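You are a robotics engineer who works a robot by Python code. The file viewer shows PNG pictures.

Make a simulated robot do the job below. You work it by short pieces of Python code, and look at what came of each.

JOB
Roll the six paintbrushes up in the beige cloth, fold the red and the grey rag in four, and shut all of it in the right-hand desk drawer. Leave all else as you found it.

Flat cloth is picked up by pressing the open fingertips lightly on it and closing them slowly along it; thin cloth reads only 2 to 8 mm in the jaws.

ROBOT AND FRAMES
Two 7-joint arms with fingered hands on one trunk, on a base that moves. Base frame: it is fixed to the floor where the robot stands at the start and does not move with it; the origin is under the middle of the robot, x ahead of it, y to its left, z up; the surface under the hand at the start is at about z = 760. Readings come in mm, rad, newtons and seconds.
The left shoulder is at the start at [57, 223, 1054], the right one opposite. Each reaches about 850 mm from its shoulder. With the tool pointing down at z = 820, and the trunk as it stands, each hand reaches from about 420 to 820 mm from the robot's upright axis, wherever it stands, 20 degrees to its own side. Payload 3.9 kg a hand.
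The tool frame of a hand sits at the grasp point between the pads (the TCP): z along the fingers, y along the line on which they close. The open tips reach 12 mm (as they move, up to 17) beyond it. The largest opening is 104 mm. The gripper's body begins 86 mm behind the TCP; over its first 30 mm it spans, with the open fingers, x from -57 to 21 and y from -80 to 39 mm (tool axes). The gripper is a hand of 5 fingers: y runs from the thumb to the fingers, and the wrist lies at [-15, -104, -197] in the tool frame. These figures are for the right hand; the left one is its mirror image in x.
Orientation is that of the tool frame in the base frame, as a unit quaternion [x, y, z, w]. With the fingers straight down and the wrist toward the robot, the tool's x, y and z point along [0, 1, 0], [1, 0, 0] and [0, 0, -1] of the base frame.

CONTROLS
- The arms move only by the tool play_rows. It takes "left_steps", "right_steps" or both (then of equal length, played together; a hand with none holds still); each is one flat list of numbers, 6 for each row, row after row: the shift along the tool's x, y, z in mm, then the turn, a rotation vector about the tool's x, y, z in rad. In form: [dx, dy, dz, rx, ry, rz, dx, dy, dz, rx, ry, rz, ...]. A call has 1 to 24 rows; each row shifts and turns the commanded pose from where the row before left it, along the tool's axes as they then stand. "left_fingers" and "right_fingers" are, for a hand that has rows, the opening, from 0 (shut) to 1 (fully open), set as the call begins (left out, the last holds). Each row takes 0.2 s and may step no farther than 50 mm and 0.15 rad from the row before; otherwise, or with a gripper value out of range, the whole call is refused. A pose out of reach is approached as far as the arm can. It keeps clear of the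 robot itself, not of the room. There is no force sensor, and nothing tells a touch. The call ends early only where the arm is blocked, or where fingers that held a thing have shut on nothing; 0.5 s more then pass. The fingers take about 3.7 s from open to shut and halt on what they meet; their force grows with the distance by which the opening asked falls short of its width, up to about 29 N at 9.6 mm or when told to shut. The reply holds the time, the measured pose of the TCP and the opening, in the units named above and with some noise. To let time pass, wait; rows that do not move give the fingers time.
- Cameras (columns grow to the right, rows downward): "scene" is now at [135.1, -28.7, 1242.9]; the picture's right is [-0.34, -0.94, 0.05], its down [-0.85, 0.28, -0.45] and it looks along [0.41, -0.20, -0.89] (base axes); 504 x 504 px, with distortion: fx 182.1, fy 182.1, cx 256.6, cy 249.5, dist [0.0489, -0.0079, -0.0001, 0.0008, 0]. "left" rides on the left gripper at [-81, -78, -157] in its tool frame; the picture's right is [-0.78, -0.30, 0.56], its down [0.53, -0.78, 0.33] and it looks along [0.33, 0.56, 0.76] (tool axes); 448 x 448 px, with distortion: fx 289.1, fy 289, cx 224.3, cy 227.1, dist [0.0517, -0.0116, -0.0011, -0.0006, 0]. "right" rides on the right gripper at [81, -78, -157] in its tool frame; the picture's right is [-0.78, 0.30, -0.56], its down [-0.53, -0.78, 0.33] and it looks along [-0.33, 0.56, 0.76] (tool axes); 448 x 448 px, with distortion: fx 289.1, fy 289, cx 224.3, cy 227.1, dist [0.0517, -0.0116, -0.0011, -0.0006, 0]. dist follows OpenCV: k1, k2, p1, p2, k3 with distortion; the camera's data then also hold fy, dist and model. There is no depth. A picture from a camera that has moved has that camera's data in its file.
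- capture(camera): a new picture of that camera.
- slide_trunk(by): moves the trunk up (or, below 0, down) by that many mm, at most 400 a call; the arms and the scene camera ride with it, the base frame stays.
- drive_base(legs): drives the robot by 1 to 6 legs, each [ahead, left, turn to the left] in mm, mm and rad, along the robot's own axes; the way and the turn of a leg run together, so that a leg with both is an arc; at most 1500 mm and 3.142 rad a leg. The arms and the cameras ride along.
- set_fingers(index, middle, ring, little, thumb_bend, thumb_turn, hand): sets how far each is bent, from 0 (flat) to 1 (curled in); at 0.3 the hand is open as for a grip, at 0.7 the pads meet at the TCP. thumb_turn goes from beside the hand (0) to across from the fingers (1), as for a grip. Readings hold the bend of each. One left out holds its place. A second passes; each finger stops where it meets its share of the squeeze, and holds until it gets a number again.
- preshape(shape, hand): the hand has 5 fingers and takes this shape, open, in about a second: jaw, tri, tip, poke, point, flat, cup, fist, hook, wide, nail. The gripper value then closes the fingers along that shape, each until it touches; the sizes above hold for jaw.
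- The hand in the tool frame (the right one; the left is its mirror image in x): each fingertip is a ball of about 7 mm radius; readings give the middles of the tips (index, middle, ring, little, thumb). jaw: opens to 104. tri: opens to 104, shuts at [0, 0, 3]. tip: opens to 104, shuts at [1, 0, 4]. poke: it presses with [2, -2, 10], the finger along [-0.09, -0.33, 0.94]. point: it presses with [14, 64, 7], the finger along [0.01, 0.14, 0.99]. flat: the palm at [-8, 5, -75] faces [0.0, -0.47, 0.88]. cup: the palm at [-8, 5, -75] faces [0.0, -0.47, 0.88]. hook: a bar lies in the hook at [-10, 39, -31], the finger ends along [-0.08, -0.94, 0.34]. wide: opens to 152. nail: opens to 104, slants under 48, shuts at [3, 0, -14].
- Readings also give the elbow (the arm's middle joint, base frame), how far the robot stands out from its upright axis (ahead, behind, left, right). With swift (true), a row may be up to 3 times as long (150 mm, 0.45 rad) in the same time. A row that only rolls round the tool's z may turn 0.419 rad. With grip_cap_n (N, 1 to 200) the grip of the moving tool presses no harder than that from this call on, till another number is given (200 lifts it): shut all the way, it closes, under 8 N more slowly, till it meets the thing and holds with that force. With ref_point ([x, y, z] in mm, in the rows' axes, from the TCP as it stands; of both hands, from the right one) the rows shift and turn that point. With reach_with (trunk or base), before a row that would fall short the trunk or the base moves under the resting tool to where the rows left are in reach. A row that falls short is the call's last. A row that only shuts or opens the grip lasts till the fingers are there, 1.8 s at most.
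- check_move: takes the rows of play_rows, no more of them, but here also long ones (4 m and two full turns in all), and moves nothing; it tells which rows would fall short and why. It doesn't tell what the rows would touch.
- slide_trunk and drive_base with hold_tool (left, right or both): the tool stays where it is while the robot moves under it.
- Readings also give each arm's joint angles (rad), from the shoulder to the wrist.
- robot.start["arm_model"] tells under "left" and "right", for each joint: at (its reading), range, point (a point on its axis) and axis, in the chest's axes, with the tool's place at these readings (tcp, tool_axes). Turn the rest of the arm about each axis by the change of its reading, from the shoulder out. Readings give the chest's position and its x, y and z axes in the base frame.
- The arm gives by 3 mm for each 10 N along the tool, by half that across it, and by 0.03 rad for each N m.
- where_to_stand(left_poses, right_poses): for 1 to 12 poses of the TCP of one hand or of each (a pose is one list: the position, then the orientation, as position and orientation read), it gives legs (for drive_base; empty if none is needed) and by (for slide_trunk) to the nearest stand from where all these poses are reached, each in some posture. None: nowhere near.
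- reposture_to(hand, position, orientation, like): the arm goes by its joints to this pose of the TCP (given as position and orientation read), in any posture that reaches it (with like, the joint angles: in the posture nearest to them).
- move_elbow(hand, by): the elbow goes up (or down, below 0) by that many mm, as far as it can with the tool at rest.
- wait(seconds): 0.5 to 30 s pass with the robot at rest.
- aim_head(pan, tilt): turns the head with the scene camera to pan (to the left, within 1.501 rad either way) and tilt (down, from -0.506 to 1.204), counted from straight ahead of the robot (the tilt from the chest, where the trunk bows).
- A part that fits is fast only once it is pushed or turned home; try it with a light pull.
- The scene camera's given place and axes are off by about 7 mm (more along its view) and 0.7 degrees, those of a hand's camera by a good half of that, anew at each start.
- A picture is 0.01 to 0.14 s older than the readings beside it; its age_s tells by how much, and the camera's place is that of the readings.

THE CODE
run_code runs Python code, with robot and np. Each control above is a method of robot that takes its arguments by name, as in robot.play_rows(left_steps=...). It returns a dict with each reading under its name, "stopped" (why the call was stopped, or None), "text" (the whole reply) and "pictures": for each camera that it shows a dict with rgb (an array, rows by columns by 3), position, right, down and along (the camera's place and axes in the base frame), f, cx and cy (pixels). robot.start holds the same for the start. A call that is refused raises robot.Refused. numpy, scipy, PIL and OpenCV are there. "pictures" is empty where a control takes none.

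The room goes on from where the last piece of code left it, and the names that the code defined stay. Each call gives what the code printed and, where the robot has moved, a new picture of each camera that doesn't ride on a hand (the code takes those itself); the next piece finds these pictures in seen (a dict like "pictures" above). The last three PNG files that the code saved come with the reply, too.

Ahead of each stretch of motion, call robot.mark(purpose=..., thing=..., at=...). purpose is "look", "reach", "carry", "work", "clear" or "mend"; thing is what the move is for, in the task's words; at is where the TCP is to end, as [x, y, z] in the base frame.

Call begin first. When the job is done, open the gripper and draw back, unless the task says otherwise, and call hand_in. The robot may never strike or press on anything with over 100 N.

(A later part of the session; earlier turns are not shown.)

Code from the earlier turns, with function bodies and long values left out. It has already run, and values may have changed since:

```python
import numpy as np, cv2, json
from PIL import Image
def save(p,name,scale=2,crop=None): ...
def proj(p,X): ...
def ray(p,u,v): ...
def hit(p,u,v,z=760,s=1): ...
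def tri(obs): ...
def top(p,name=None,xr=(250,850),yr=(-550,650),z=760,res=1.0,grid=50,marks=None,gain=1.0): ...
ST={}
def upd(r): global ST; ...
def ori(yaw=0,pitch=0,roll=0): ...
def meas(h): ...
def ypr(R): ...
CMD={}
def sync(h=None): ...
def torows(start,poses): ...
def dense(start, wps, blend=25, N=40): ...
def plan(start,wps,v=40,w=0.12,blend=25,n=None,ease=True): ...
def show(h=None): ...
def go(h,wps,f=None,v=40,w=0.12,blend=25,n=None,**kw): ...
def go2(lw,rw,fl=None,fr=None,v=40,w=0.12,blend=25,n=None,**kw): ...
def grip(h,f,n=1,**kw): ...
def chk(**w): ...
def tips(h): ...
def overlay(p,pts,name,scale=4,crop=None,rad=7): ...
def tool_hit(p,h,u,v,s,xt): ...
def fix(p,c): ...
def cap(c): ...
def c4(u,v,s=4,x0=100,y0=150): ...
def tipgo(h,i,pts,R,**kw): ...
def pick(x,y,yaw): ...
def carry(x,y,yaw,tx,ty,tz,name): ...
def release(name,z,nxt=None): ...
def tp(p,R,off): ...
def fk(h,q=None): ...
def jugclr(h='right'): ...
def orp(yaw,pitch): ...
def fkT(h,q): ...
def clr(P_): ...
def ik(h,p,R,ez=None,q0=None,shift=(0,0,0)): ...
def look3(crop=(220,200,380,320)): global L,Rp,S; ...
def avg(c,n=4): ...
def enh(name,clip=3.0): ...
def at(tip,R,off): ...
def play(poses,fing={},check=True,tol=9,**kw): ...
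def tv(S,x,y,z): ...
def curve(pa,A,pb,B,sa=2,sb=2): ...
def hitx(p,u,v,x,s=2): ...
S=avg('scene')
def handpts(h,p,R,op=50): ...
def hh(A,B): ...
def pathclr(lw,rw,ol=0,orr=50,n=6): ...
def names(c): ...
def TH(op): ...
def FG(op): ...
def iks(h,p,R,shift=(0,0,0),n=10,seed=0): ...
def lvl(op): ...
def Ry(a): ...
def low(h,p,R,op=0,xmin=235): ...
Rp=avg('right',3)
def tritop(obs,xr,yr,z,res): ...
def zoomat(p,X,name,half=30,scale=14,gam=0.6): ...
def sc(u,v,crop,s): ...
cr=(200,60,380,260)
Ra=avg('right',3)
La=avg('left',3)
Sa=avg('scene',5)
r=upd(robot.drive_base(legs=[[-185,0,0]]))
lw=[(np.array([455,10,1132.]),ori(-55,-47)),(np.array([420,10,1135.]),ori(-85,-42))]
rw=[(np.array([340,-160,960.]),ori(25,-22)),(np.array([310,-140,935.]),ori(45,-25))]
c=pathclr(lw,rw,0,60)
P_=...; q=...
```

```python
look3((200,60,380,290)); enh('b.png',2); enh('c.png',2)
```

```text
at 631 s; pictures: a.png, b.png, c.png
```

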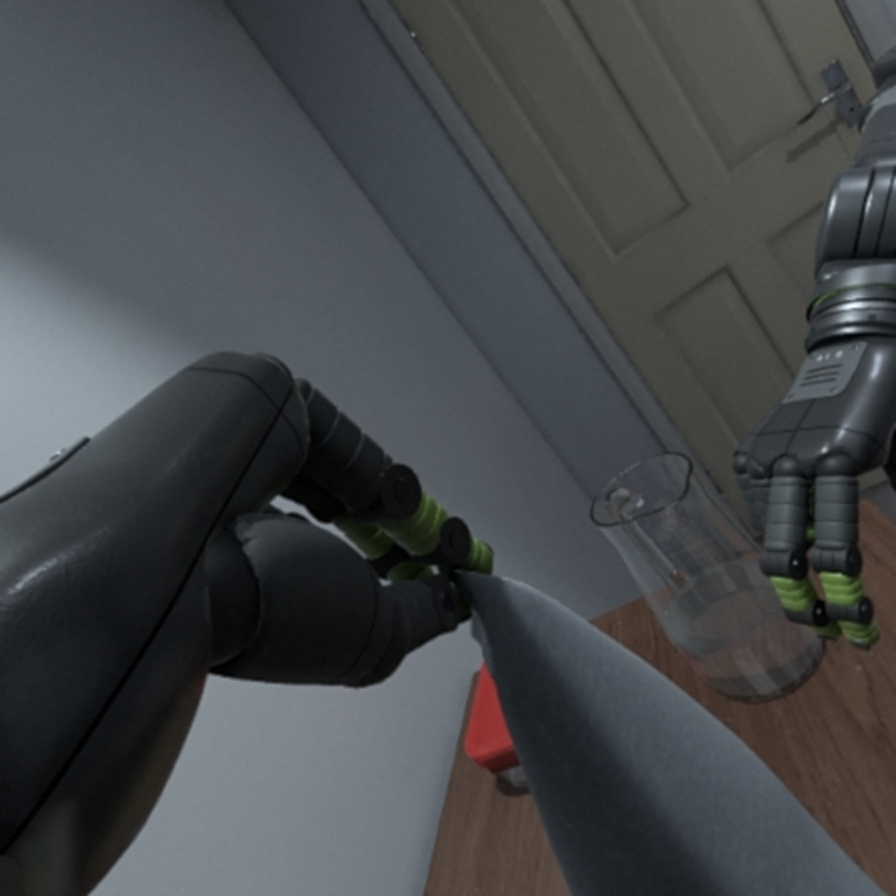

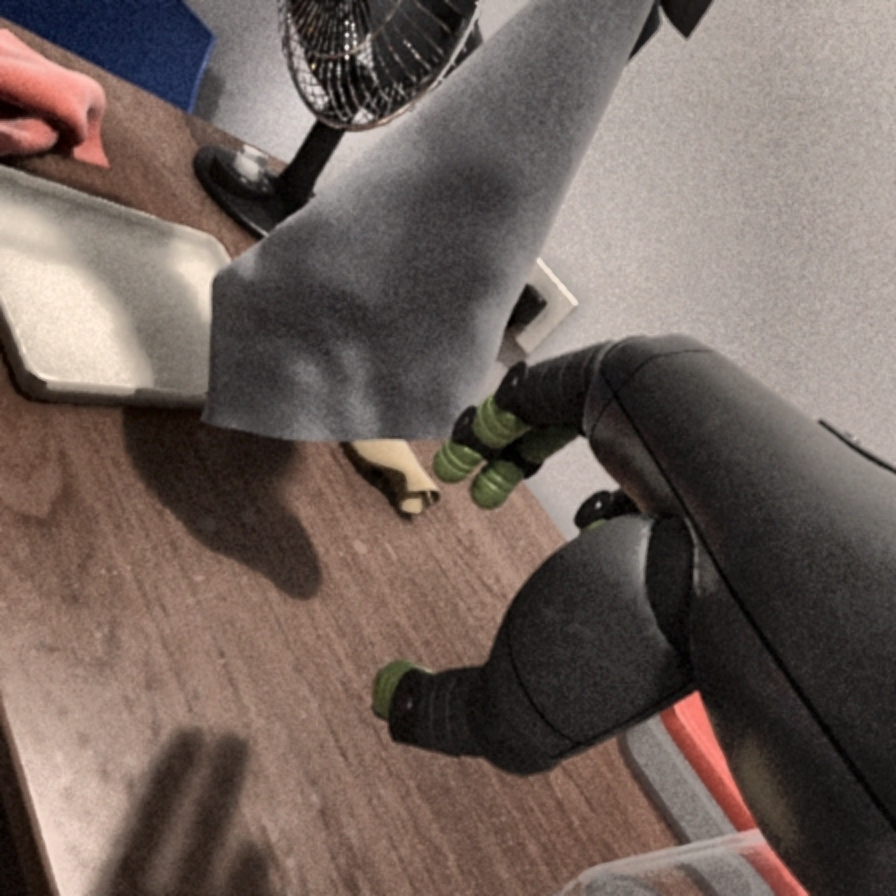

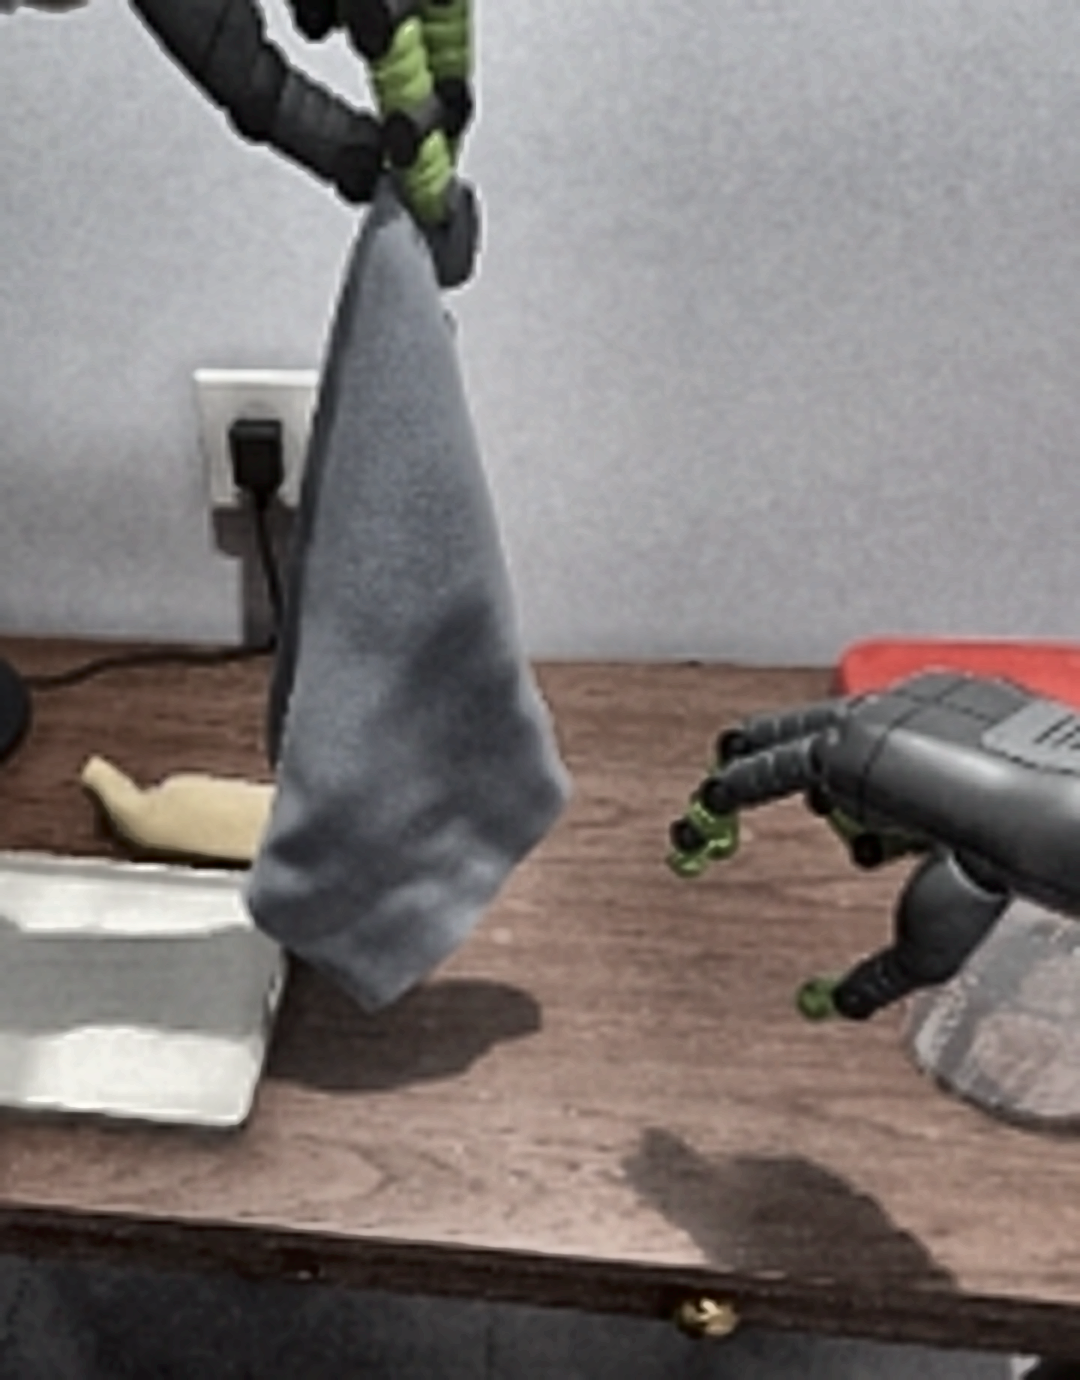

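```python
Ra=avg('right',2); Sa=avg('scene',3)
cr=(200,60,380,290)
print('side',tri([(S,*sc(572,790,cr,6),1),(Rp,462,437,2)]))
print('bottom',tri([(S,*sc(376,1012,cr,6),1),(Rp,201,420,2)]))
print('leftfold',tri([(S,*sc(245,905,cr,6),1),(Rp,215,272,2)]))
save(Ra,'a.png',8,(190,150,290,250)); save(Sa,'b.png',16,(230,70,300,130)); enh('b.png',2)
# check of the two cameras on the right fingertips
T=tips('right'); overlay(Sa,list(T[[0,1,4]])+list(tips('left')[[0,1,4]]),'c.png',6,cr)
```

```text
side (array([426.50319871, -59.69893284, 912.48395928]), [1.814397488155141, 1.8143974881550415])
bottom (array([347.75562853,  25.33625594, 826.18937161]), [3.403930162048982, 3.403930162048763])
leftfold (array([360.58239301,  92.48505311, 878.54858068]), [4.481244903724898, 4.481244903724989])
at 631 s; pictures: a.png, b.png, c.png
```

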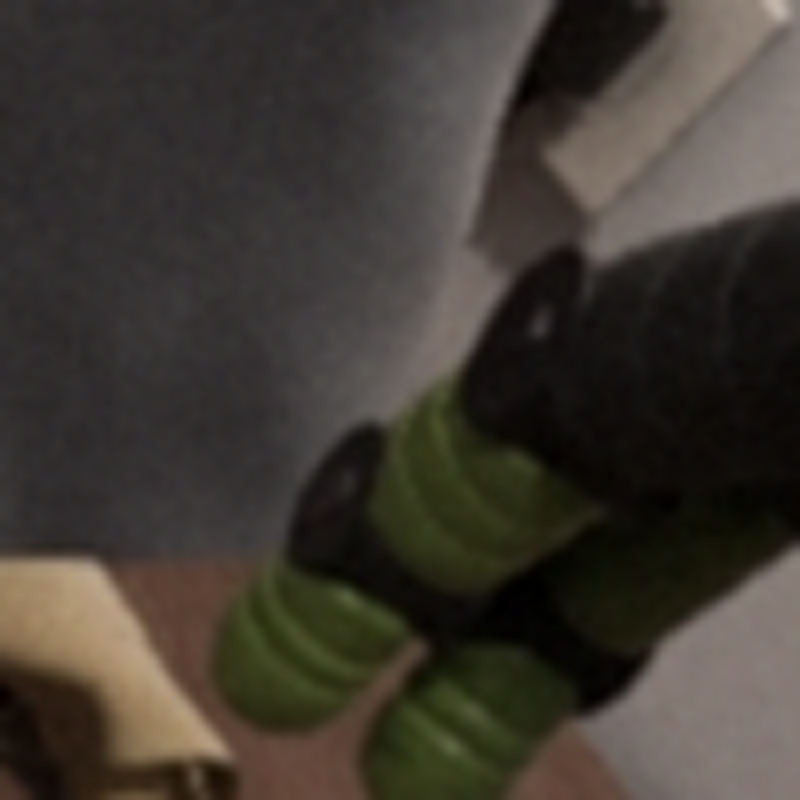

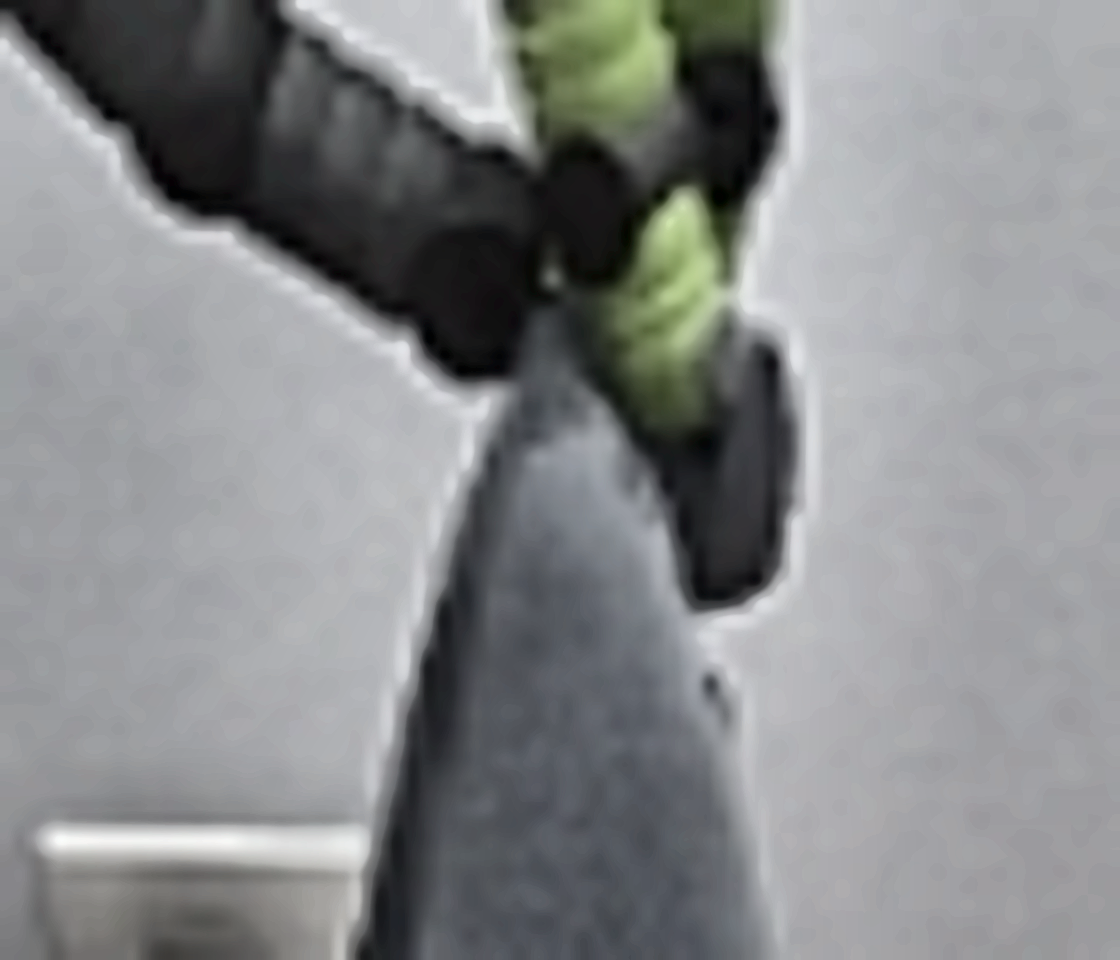

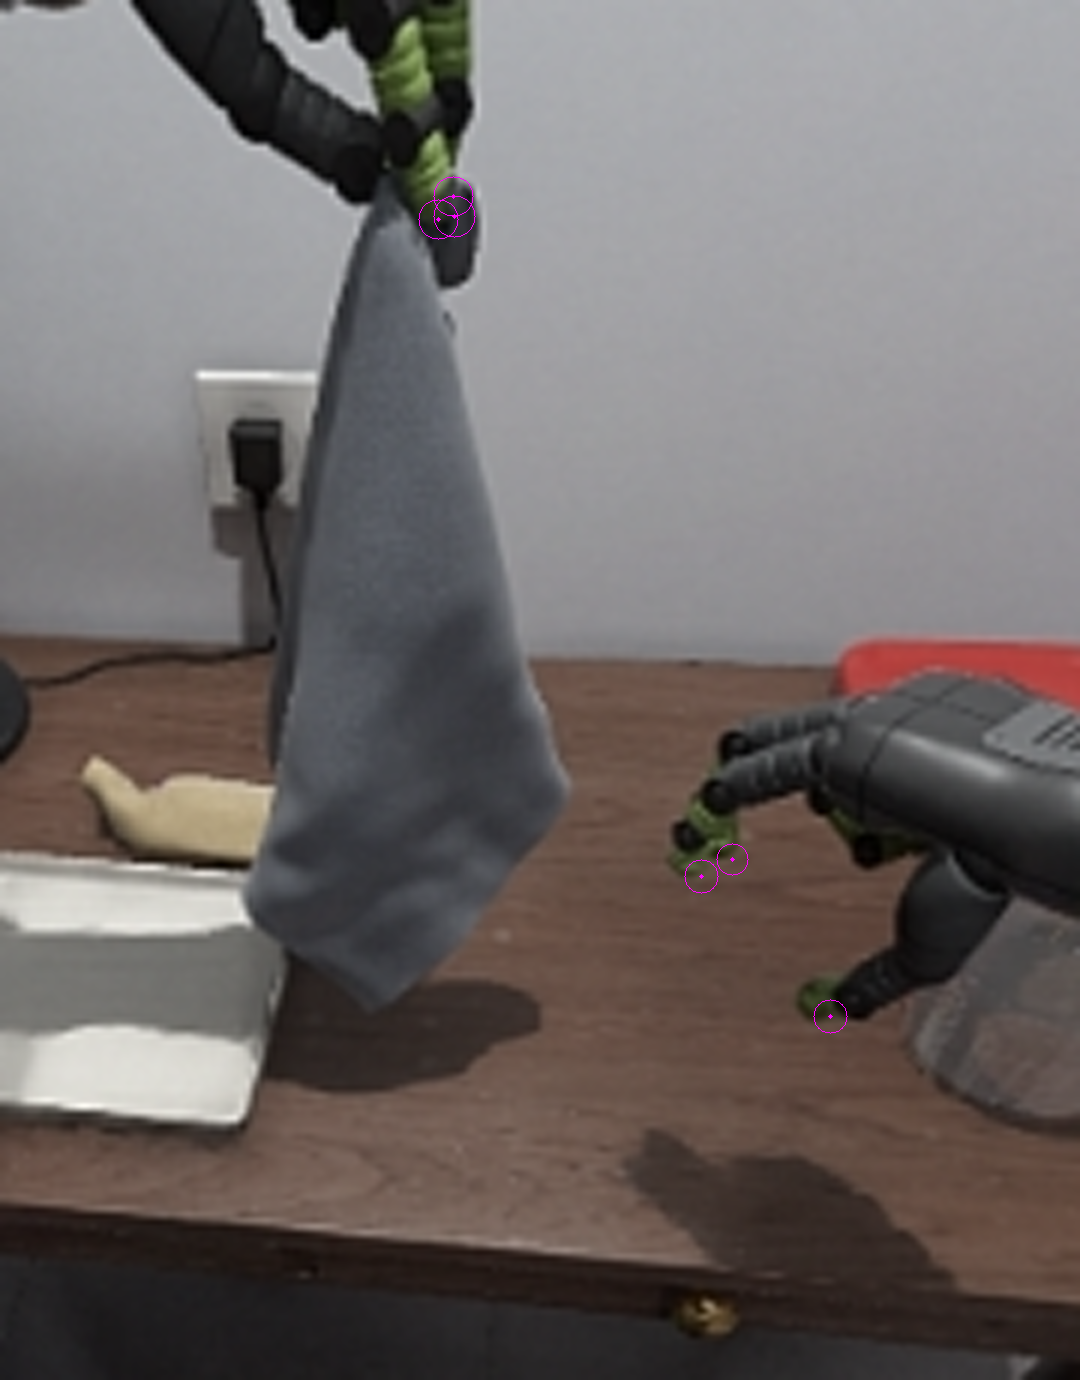

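```python
def scfix(p):
    q=dict(p); q['cx']=p['cx']-2.5; q['cy']=p['cy']-2.9; return q
for pit in (-15,-30):
  for yy in (40,100):
    q=None; out=[]
    for yaw,t in [(-50,.25),(-10,.5),(30,.75),(55,.9),(75,1)]:
        p=np.array([420-30*t,10+(yy-10)*t,1135]); R=ori(yaw,-42+(pit+42)*t)
        q,e,P_=ik('left',p,R,q0=q); out.append(round(e,1))
    print(pit,yy,out,q.round(2),P_[3].round(),P_[5].round())
```

```text
-15 40 [np.float64(0.0), np.float64(0.0), np.float64(0.0), np.float64(0.0), np.float64(0.0)] [ 2.48 -0.28 -2.33  0.62  1.8  -2.    1.73] [ 102.   80. 1237.] [ 336. -103. 1298.]
-15 100 [np.float64(0.0), np.float64(0.0), np.float64(0.0), np.float64(0.0), np.float64(0.0)] [ 2.51 -0.06 -2.18  0.89  1.64 -2.    1.81] [ 107.  150. 1256.] [ 336.  -43. 1298.]
-30 40 [np.float64(0.0), np.float64(0.0), np.float64(0.0), np.float64(0.0), np.float64(0.0)] [ 2.48 -0.36 -2.44  0.7   1.7  -2.    1.75] [  96.   56. 1231.] [ 327. -139. 1254.]
-30 100 [np.float64(0.0), np.float64(0.0), np.float64(0.0), np.float64(0.0), np.float64(0.0)] [ 2.53 -0.14 -2.3   0.97  1.56 -2.    1.85] [ 101.  123. 1257.] [ 327.  -79. 1254.]
at 631 s; pictures: none, as the robot has not moved
```

```python
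lw=[(np.array([412,25,1132.]),ori(-45,-36)),(np.array([404,45,1128.]),ori(0,-28)),(np.array([396,70,1122.]),ori(52,-20))]
c=pathclr(lw,[CMD['right']]*3,0,60); print(c); assert min(c)>25
robot.mark(purpose='work',thing='grey rag',at=[396,70,1122])
go('left',lw,v=15,w=0.13,blend=20)
show('left'); print(ST['left_fingertips'])
```

```text
[199, 200, 201, 202, 203, 205, 207, 208, 198, 187, 179, 176, 177, 183, 193]
left [ 395.7   69.2 1122.3] [ 52.  -19.8  -0.2] err [-0.3 -0.8  0.3] open 0.0 elbow [131.0, 210.0, 1218.0] q [ 2.31  0.14 -1.7   1.25  1.13 -2.01  1.71]
[[-10.9, -0.7, 2.8], [10.9, -2.4, 2.8], [25.1, -4.5, -66.5], [36.7, -6.6, -70.7], [2.5, -7.1, 2.9]]
at 636 s; pictures: scene
```

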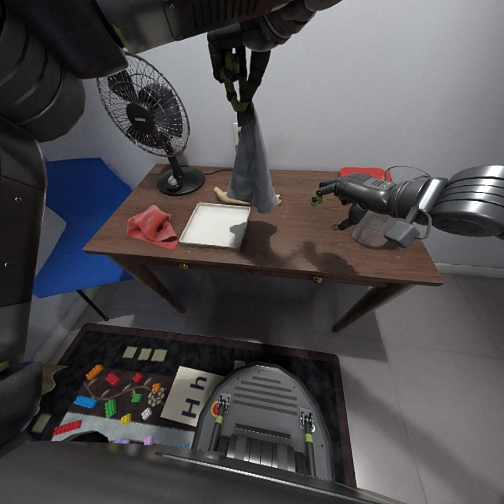

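```python
cr=(170,70,350,290)
look3(cr); enh('b.png',2); enh('c.png',2)
```

```text
at 638 s; pictures: a.png, b.png, c.png
```

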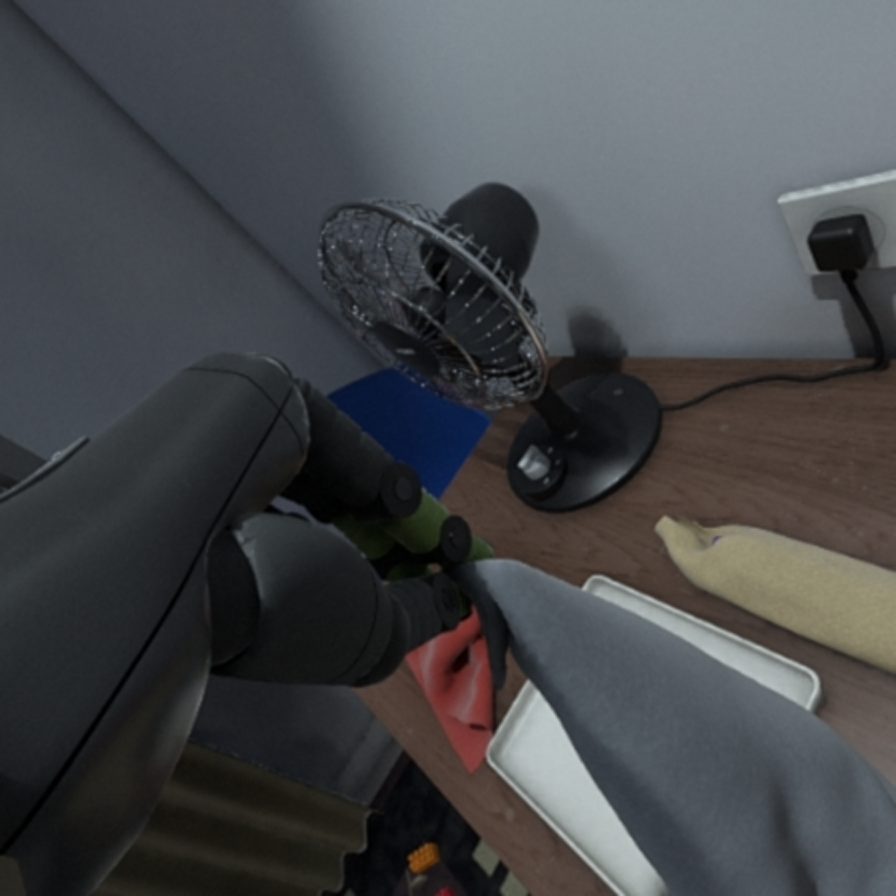

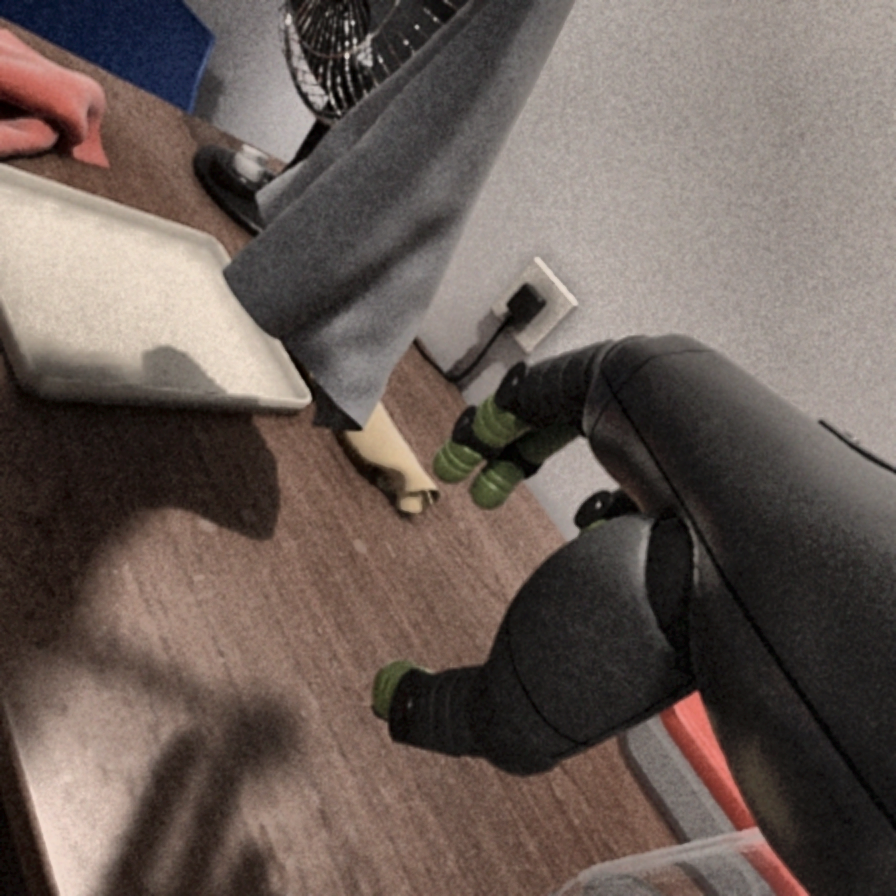

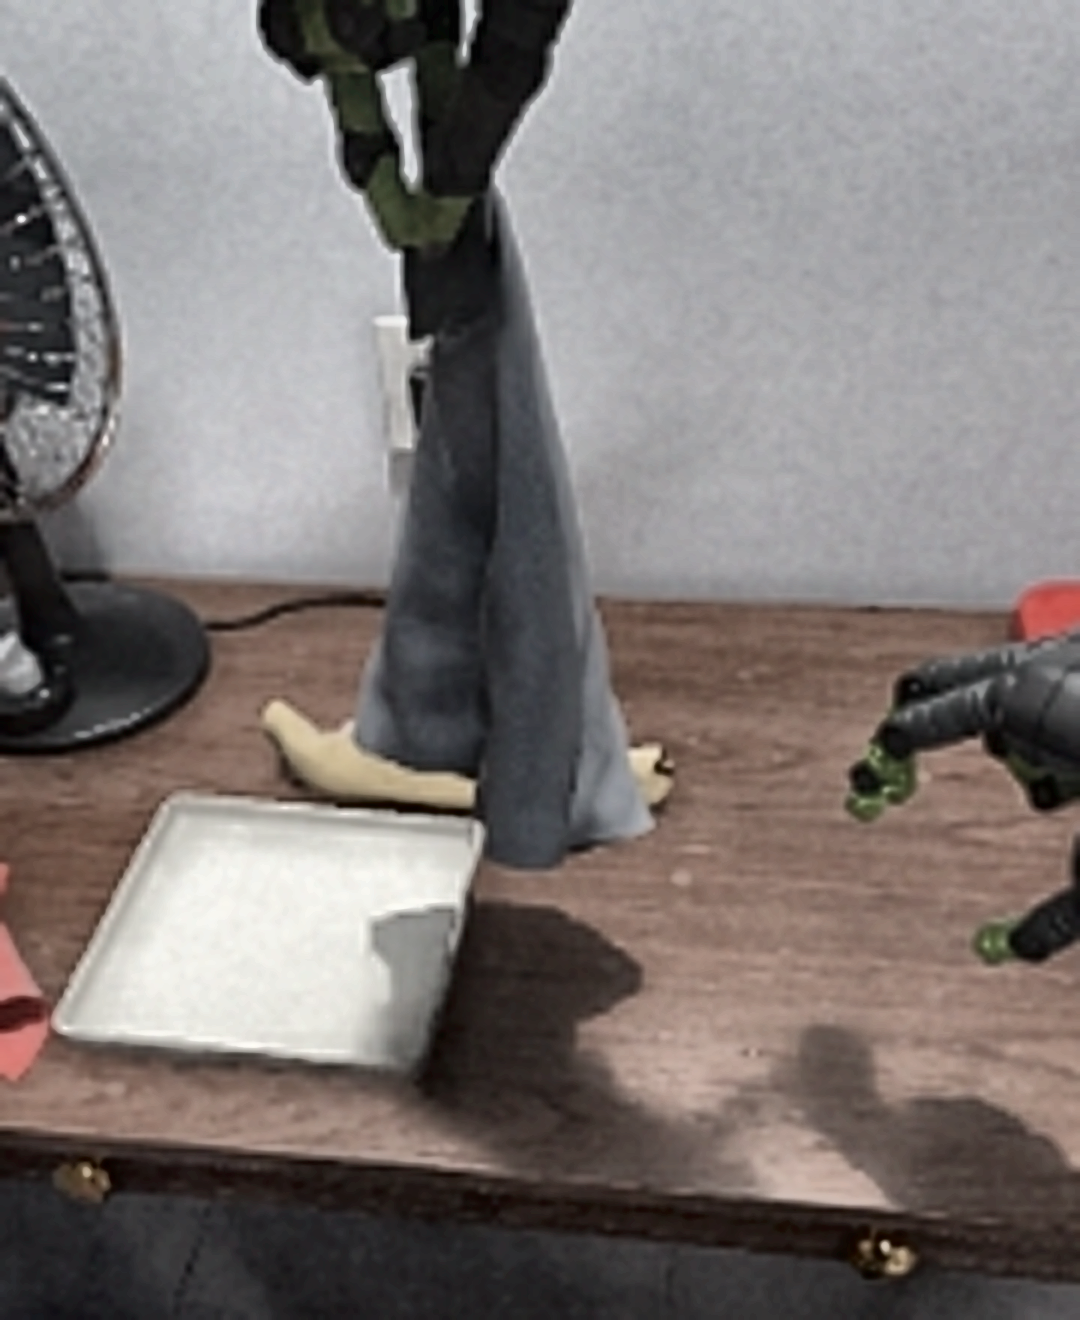

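```python
Ra=avg('right',4); Sa=scfix(avg('scene',6)); S=scfix(S)
print('left tip',tri([(S,*sc(355,745,cr,6),1),(Rp,257,195,2)]))
print('roll',tri([(S,*sc(485,850,cr,6),1),(Rp,222,272,2)]))
print('right',tri([(S,*sc(655,828,cr,6),1),(Rp,362,430,2)]))
save(Ra,'a.png',6,(95,50,245,230)); enh('a.png',3); save(Sa,'b.png',14,(220,140,290,222)); enh('b.png',3)
La=avg('left',3); save(La,'c.png',5,(200,260,400,448)); enh('c.png',3)
```

```text
left tip (array([377.47047738, 118.56486635, 917.11478274]), [2.014944697654169, 2.014944697653981])
roll (array([328.0205813 ,  47.77943967, 905.02650743]), [0.5805181832807256, 0.5805181832808693])
right (array([389.7903493 , -28.12768237, 877.14974042]), [3.402942831086742, 3.4029428310867234])
at 638 s; pictures: a.png, b.png, c.png
```

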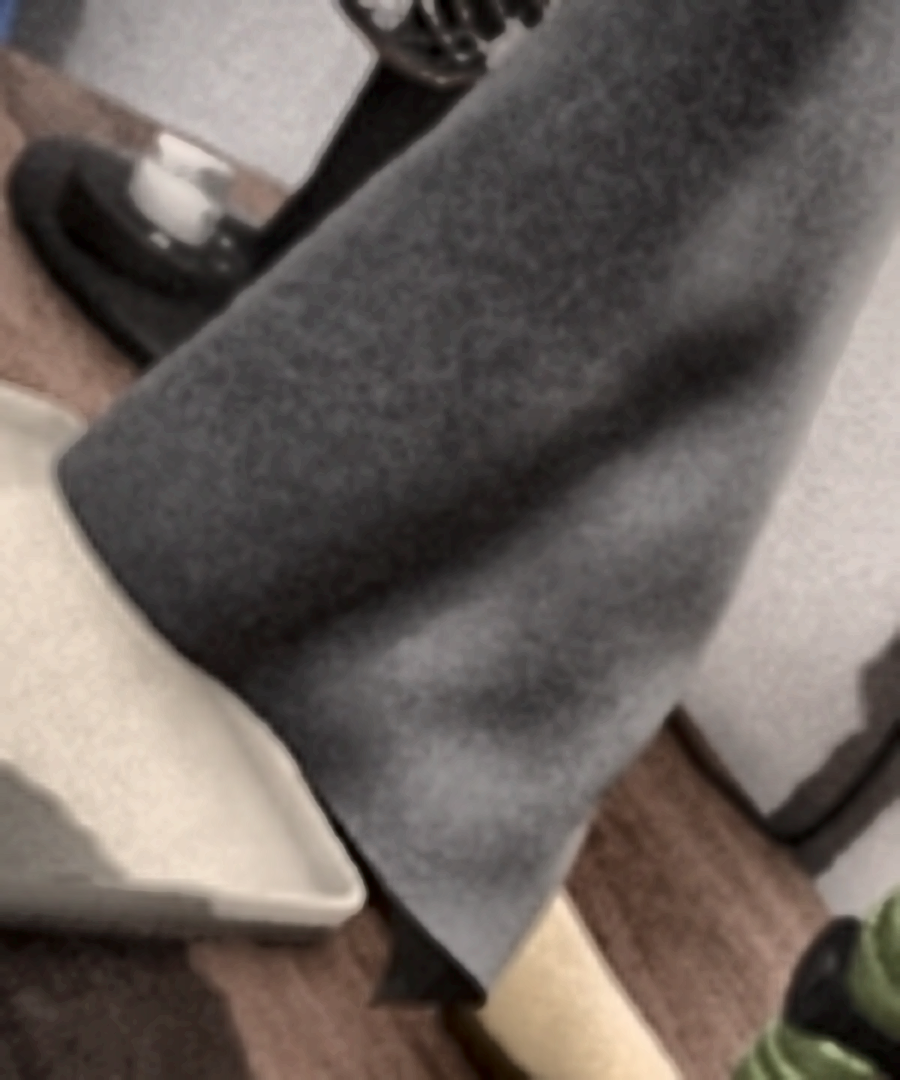

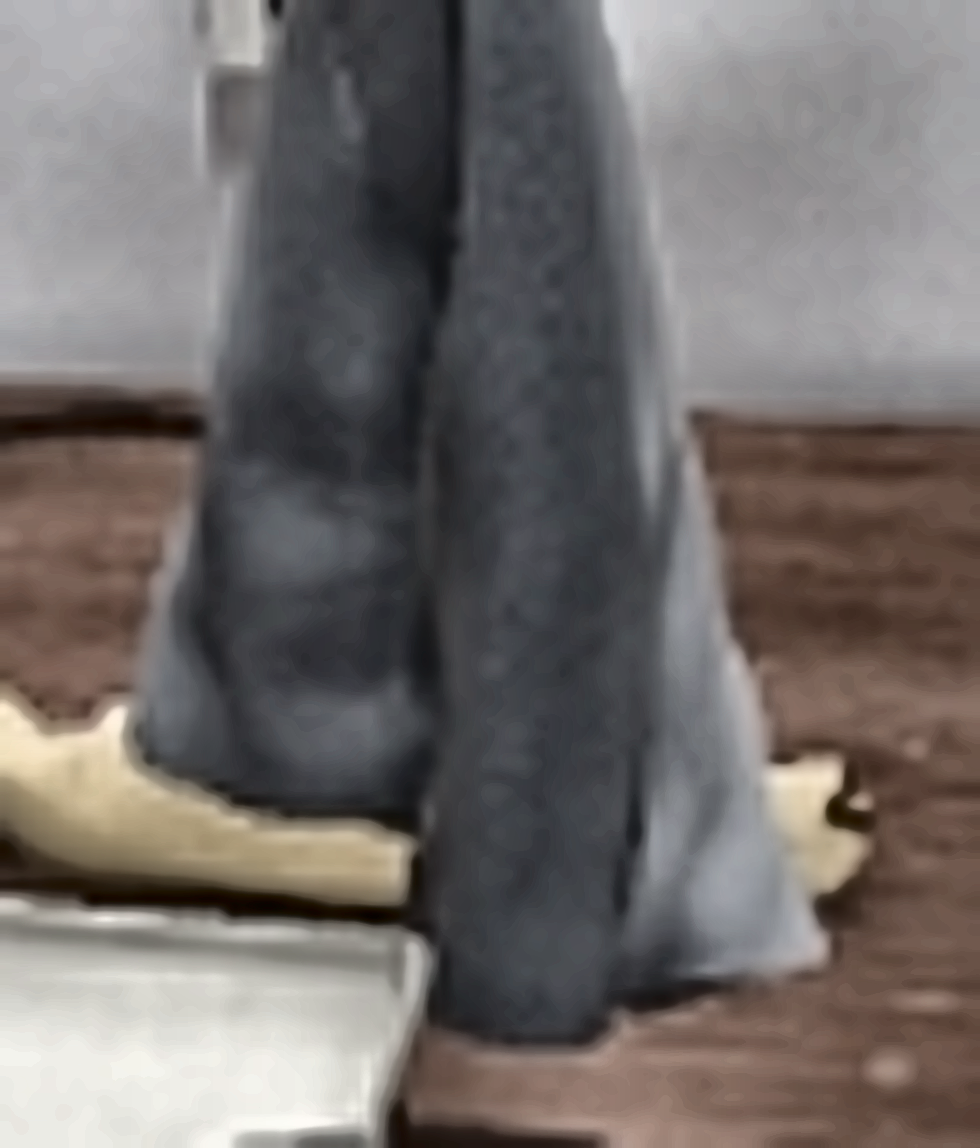

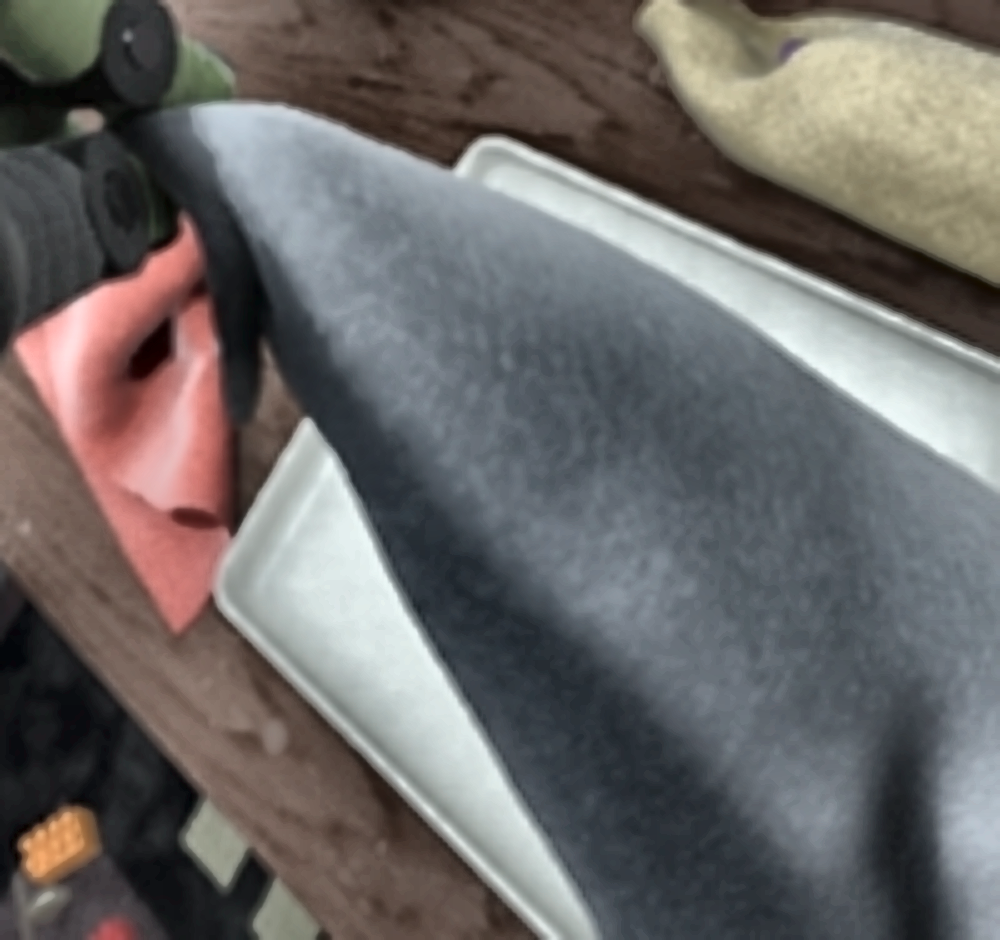

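```python
def greymask(p):
    im=p['rgb'].astype(int); return im
ps=[]
for i in range(3):
    ps.append(cap('right'))
im=np.concatenate([cv2.resize(np.ascontiguousarray(p['rgb'][60:230,95:245]),None,fx=3,fy=3,interpolation=cv2.INTER_CUBIC) for p in ps],1)
Image.fromarray(im).save('a.png'); enh('a.png',2)
S=scfix(cap('scene')); save(S,'b.png',10,(215,140,295,230))
Rg=ori(0,-10,35)
q=None
for p in [(350,-110,905),(385,-70,890),(388,-5,888)]:
    q,e,P_=ik('right',np.array(p,float),Rg,q0=q); print(round(e,1),clr(P_),P_[3].round(),P_[5].round(),q.round(2))
```

```text
0.0 91 [  81. -504. 1035.] [ 221. -235. 1038.] [ 1.71  0.89 -1.54  2.05  0.84 -0.8   1.61]
0.0 90 [ 117. -465. 1025.] [ 256. -195. 1023.] [ 1.68  0.73 -1.55  1.89  0.8  -0.79  1.63]
0.0 108 [ 150. -413. 1019.] [ 259. -130. 1021.] [ 1.67  0.54 -1.54  1.81  0.72 -0.87  1.72]
at 638 s; pictures: a.png, b.png
```

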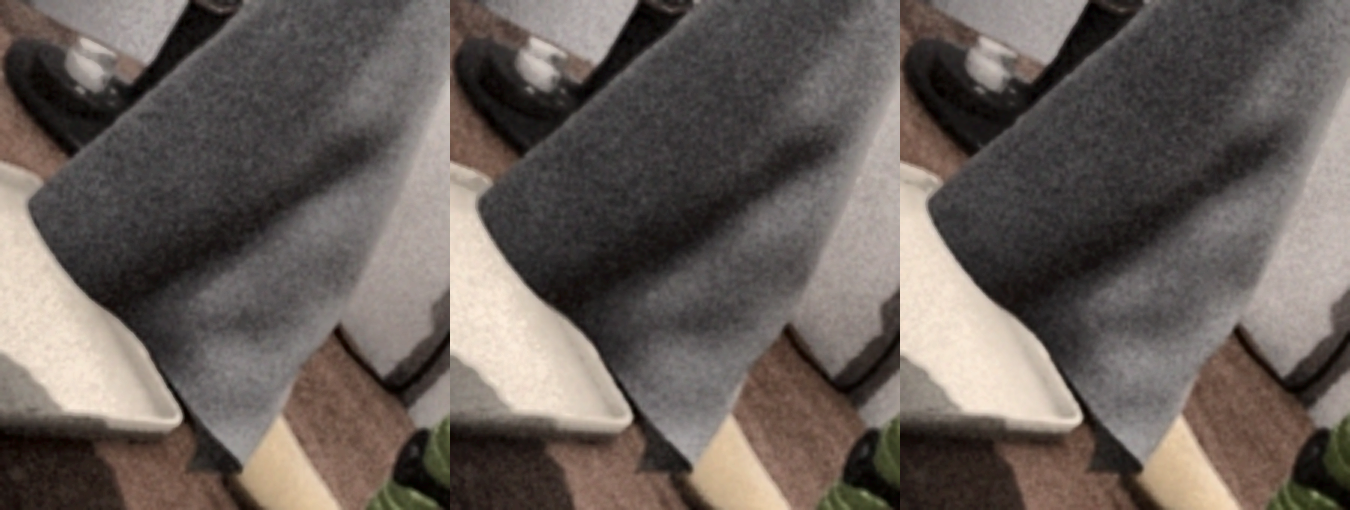

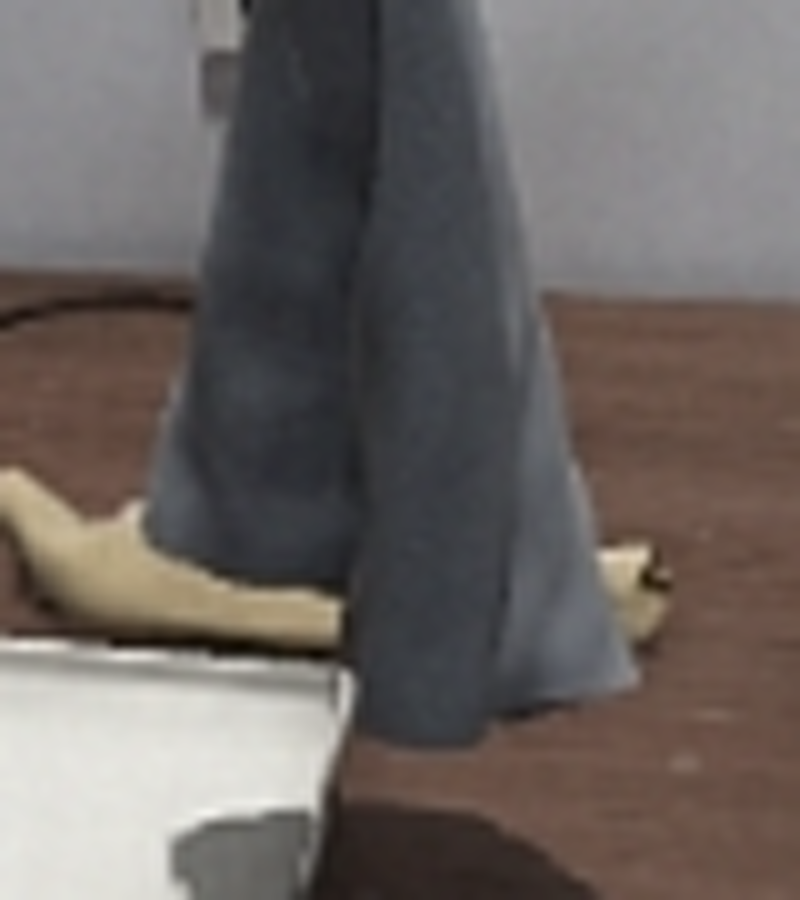

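```python
print('right',tri([(S,*sc(640,685,(215,140),10),1),(ps[0],95+(240+.5)/3-.5,60+(468+.5)/3-.5,1)]))
rw=[(np.array([345,-115,905.]),ori(20,-16,18)),(np.array([386,-68,892.]),Rg)]
c=pathclr([CMD['left']]*2,rw,0,70); print(c); assert min(c)>25
robot.mark(purpose='reach',thing='grey rag',at=[388,-5,890])
go('right',rw,f=70/104,v=18,w=0.12,blend=20)
show('right'); print(jugclr())
Rp=avg('right',2); S=scfix(avg('scene',3)); save(Rp,'a.png',2); enh('a.png',2); save(S,'b.png',10,(215,140,315,240))
```

```text
right (array([385.63967164, -27.18353939, 875.61133887]), [0.8701209444871696, 0.8701209444871456])
[193, 193, 187, 178, 171, 165, 159, 154, 145, 137]
right [386.  -67.8 892.1] [ -0.1 -10.1  35.1] err [0.  0.2 0.1] open 67.4 elbow [114.0, -461.0, 1025.0] q [ 1.67  0.71 -1.55  1.87  0.79 -0.78  1.63]
(87, array([ 299., -166.,  987.]))
at 640 s; pictures: scene, a.png, b.png
```

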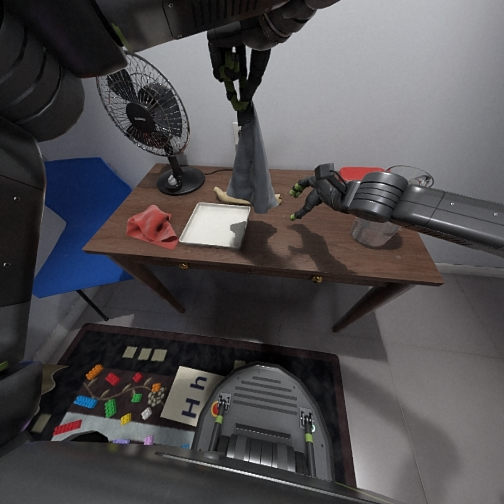

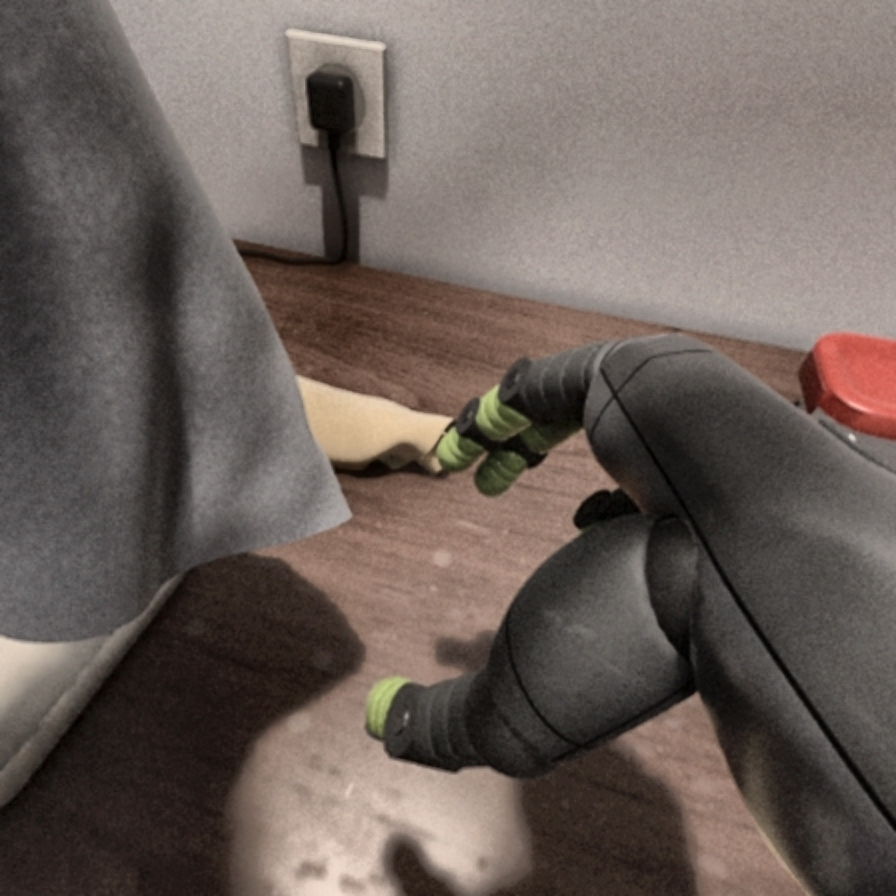

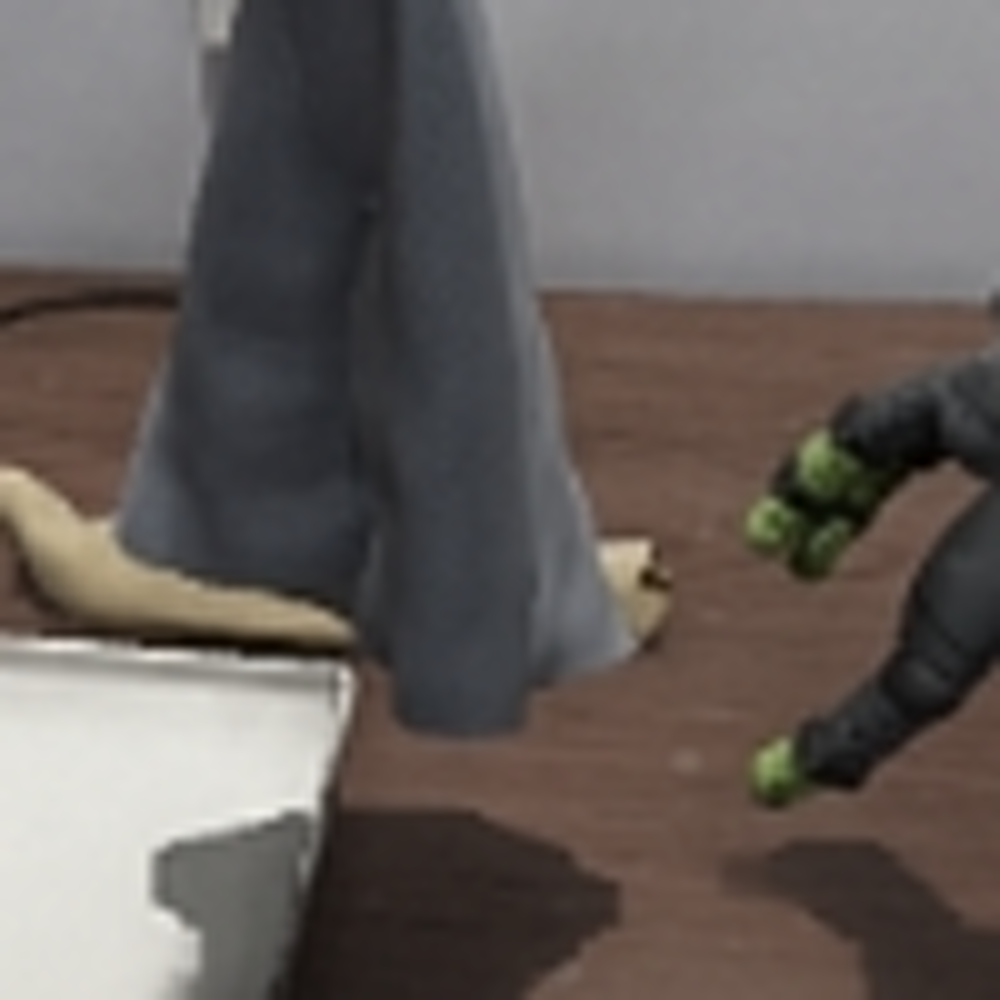

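```python
print('prev',tri([(S,*sc(640,648,(215,140),10),1),(Rp,352,517,2)]))
Rp=avg('right',2); S=scfix(avg('scene',4)); save(Rp,'a.png',2); enh('a.png',2); save(S,'b.png',10,(215,140,315,240)); enh('b.png',3)
```

```text
prev (array([410.69869871, -23.79430312, 869.38359471]), [2.694276191203809, 2.6942761912037496])
at 640 s; pictures: a.png, b.png
```

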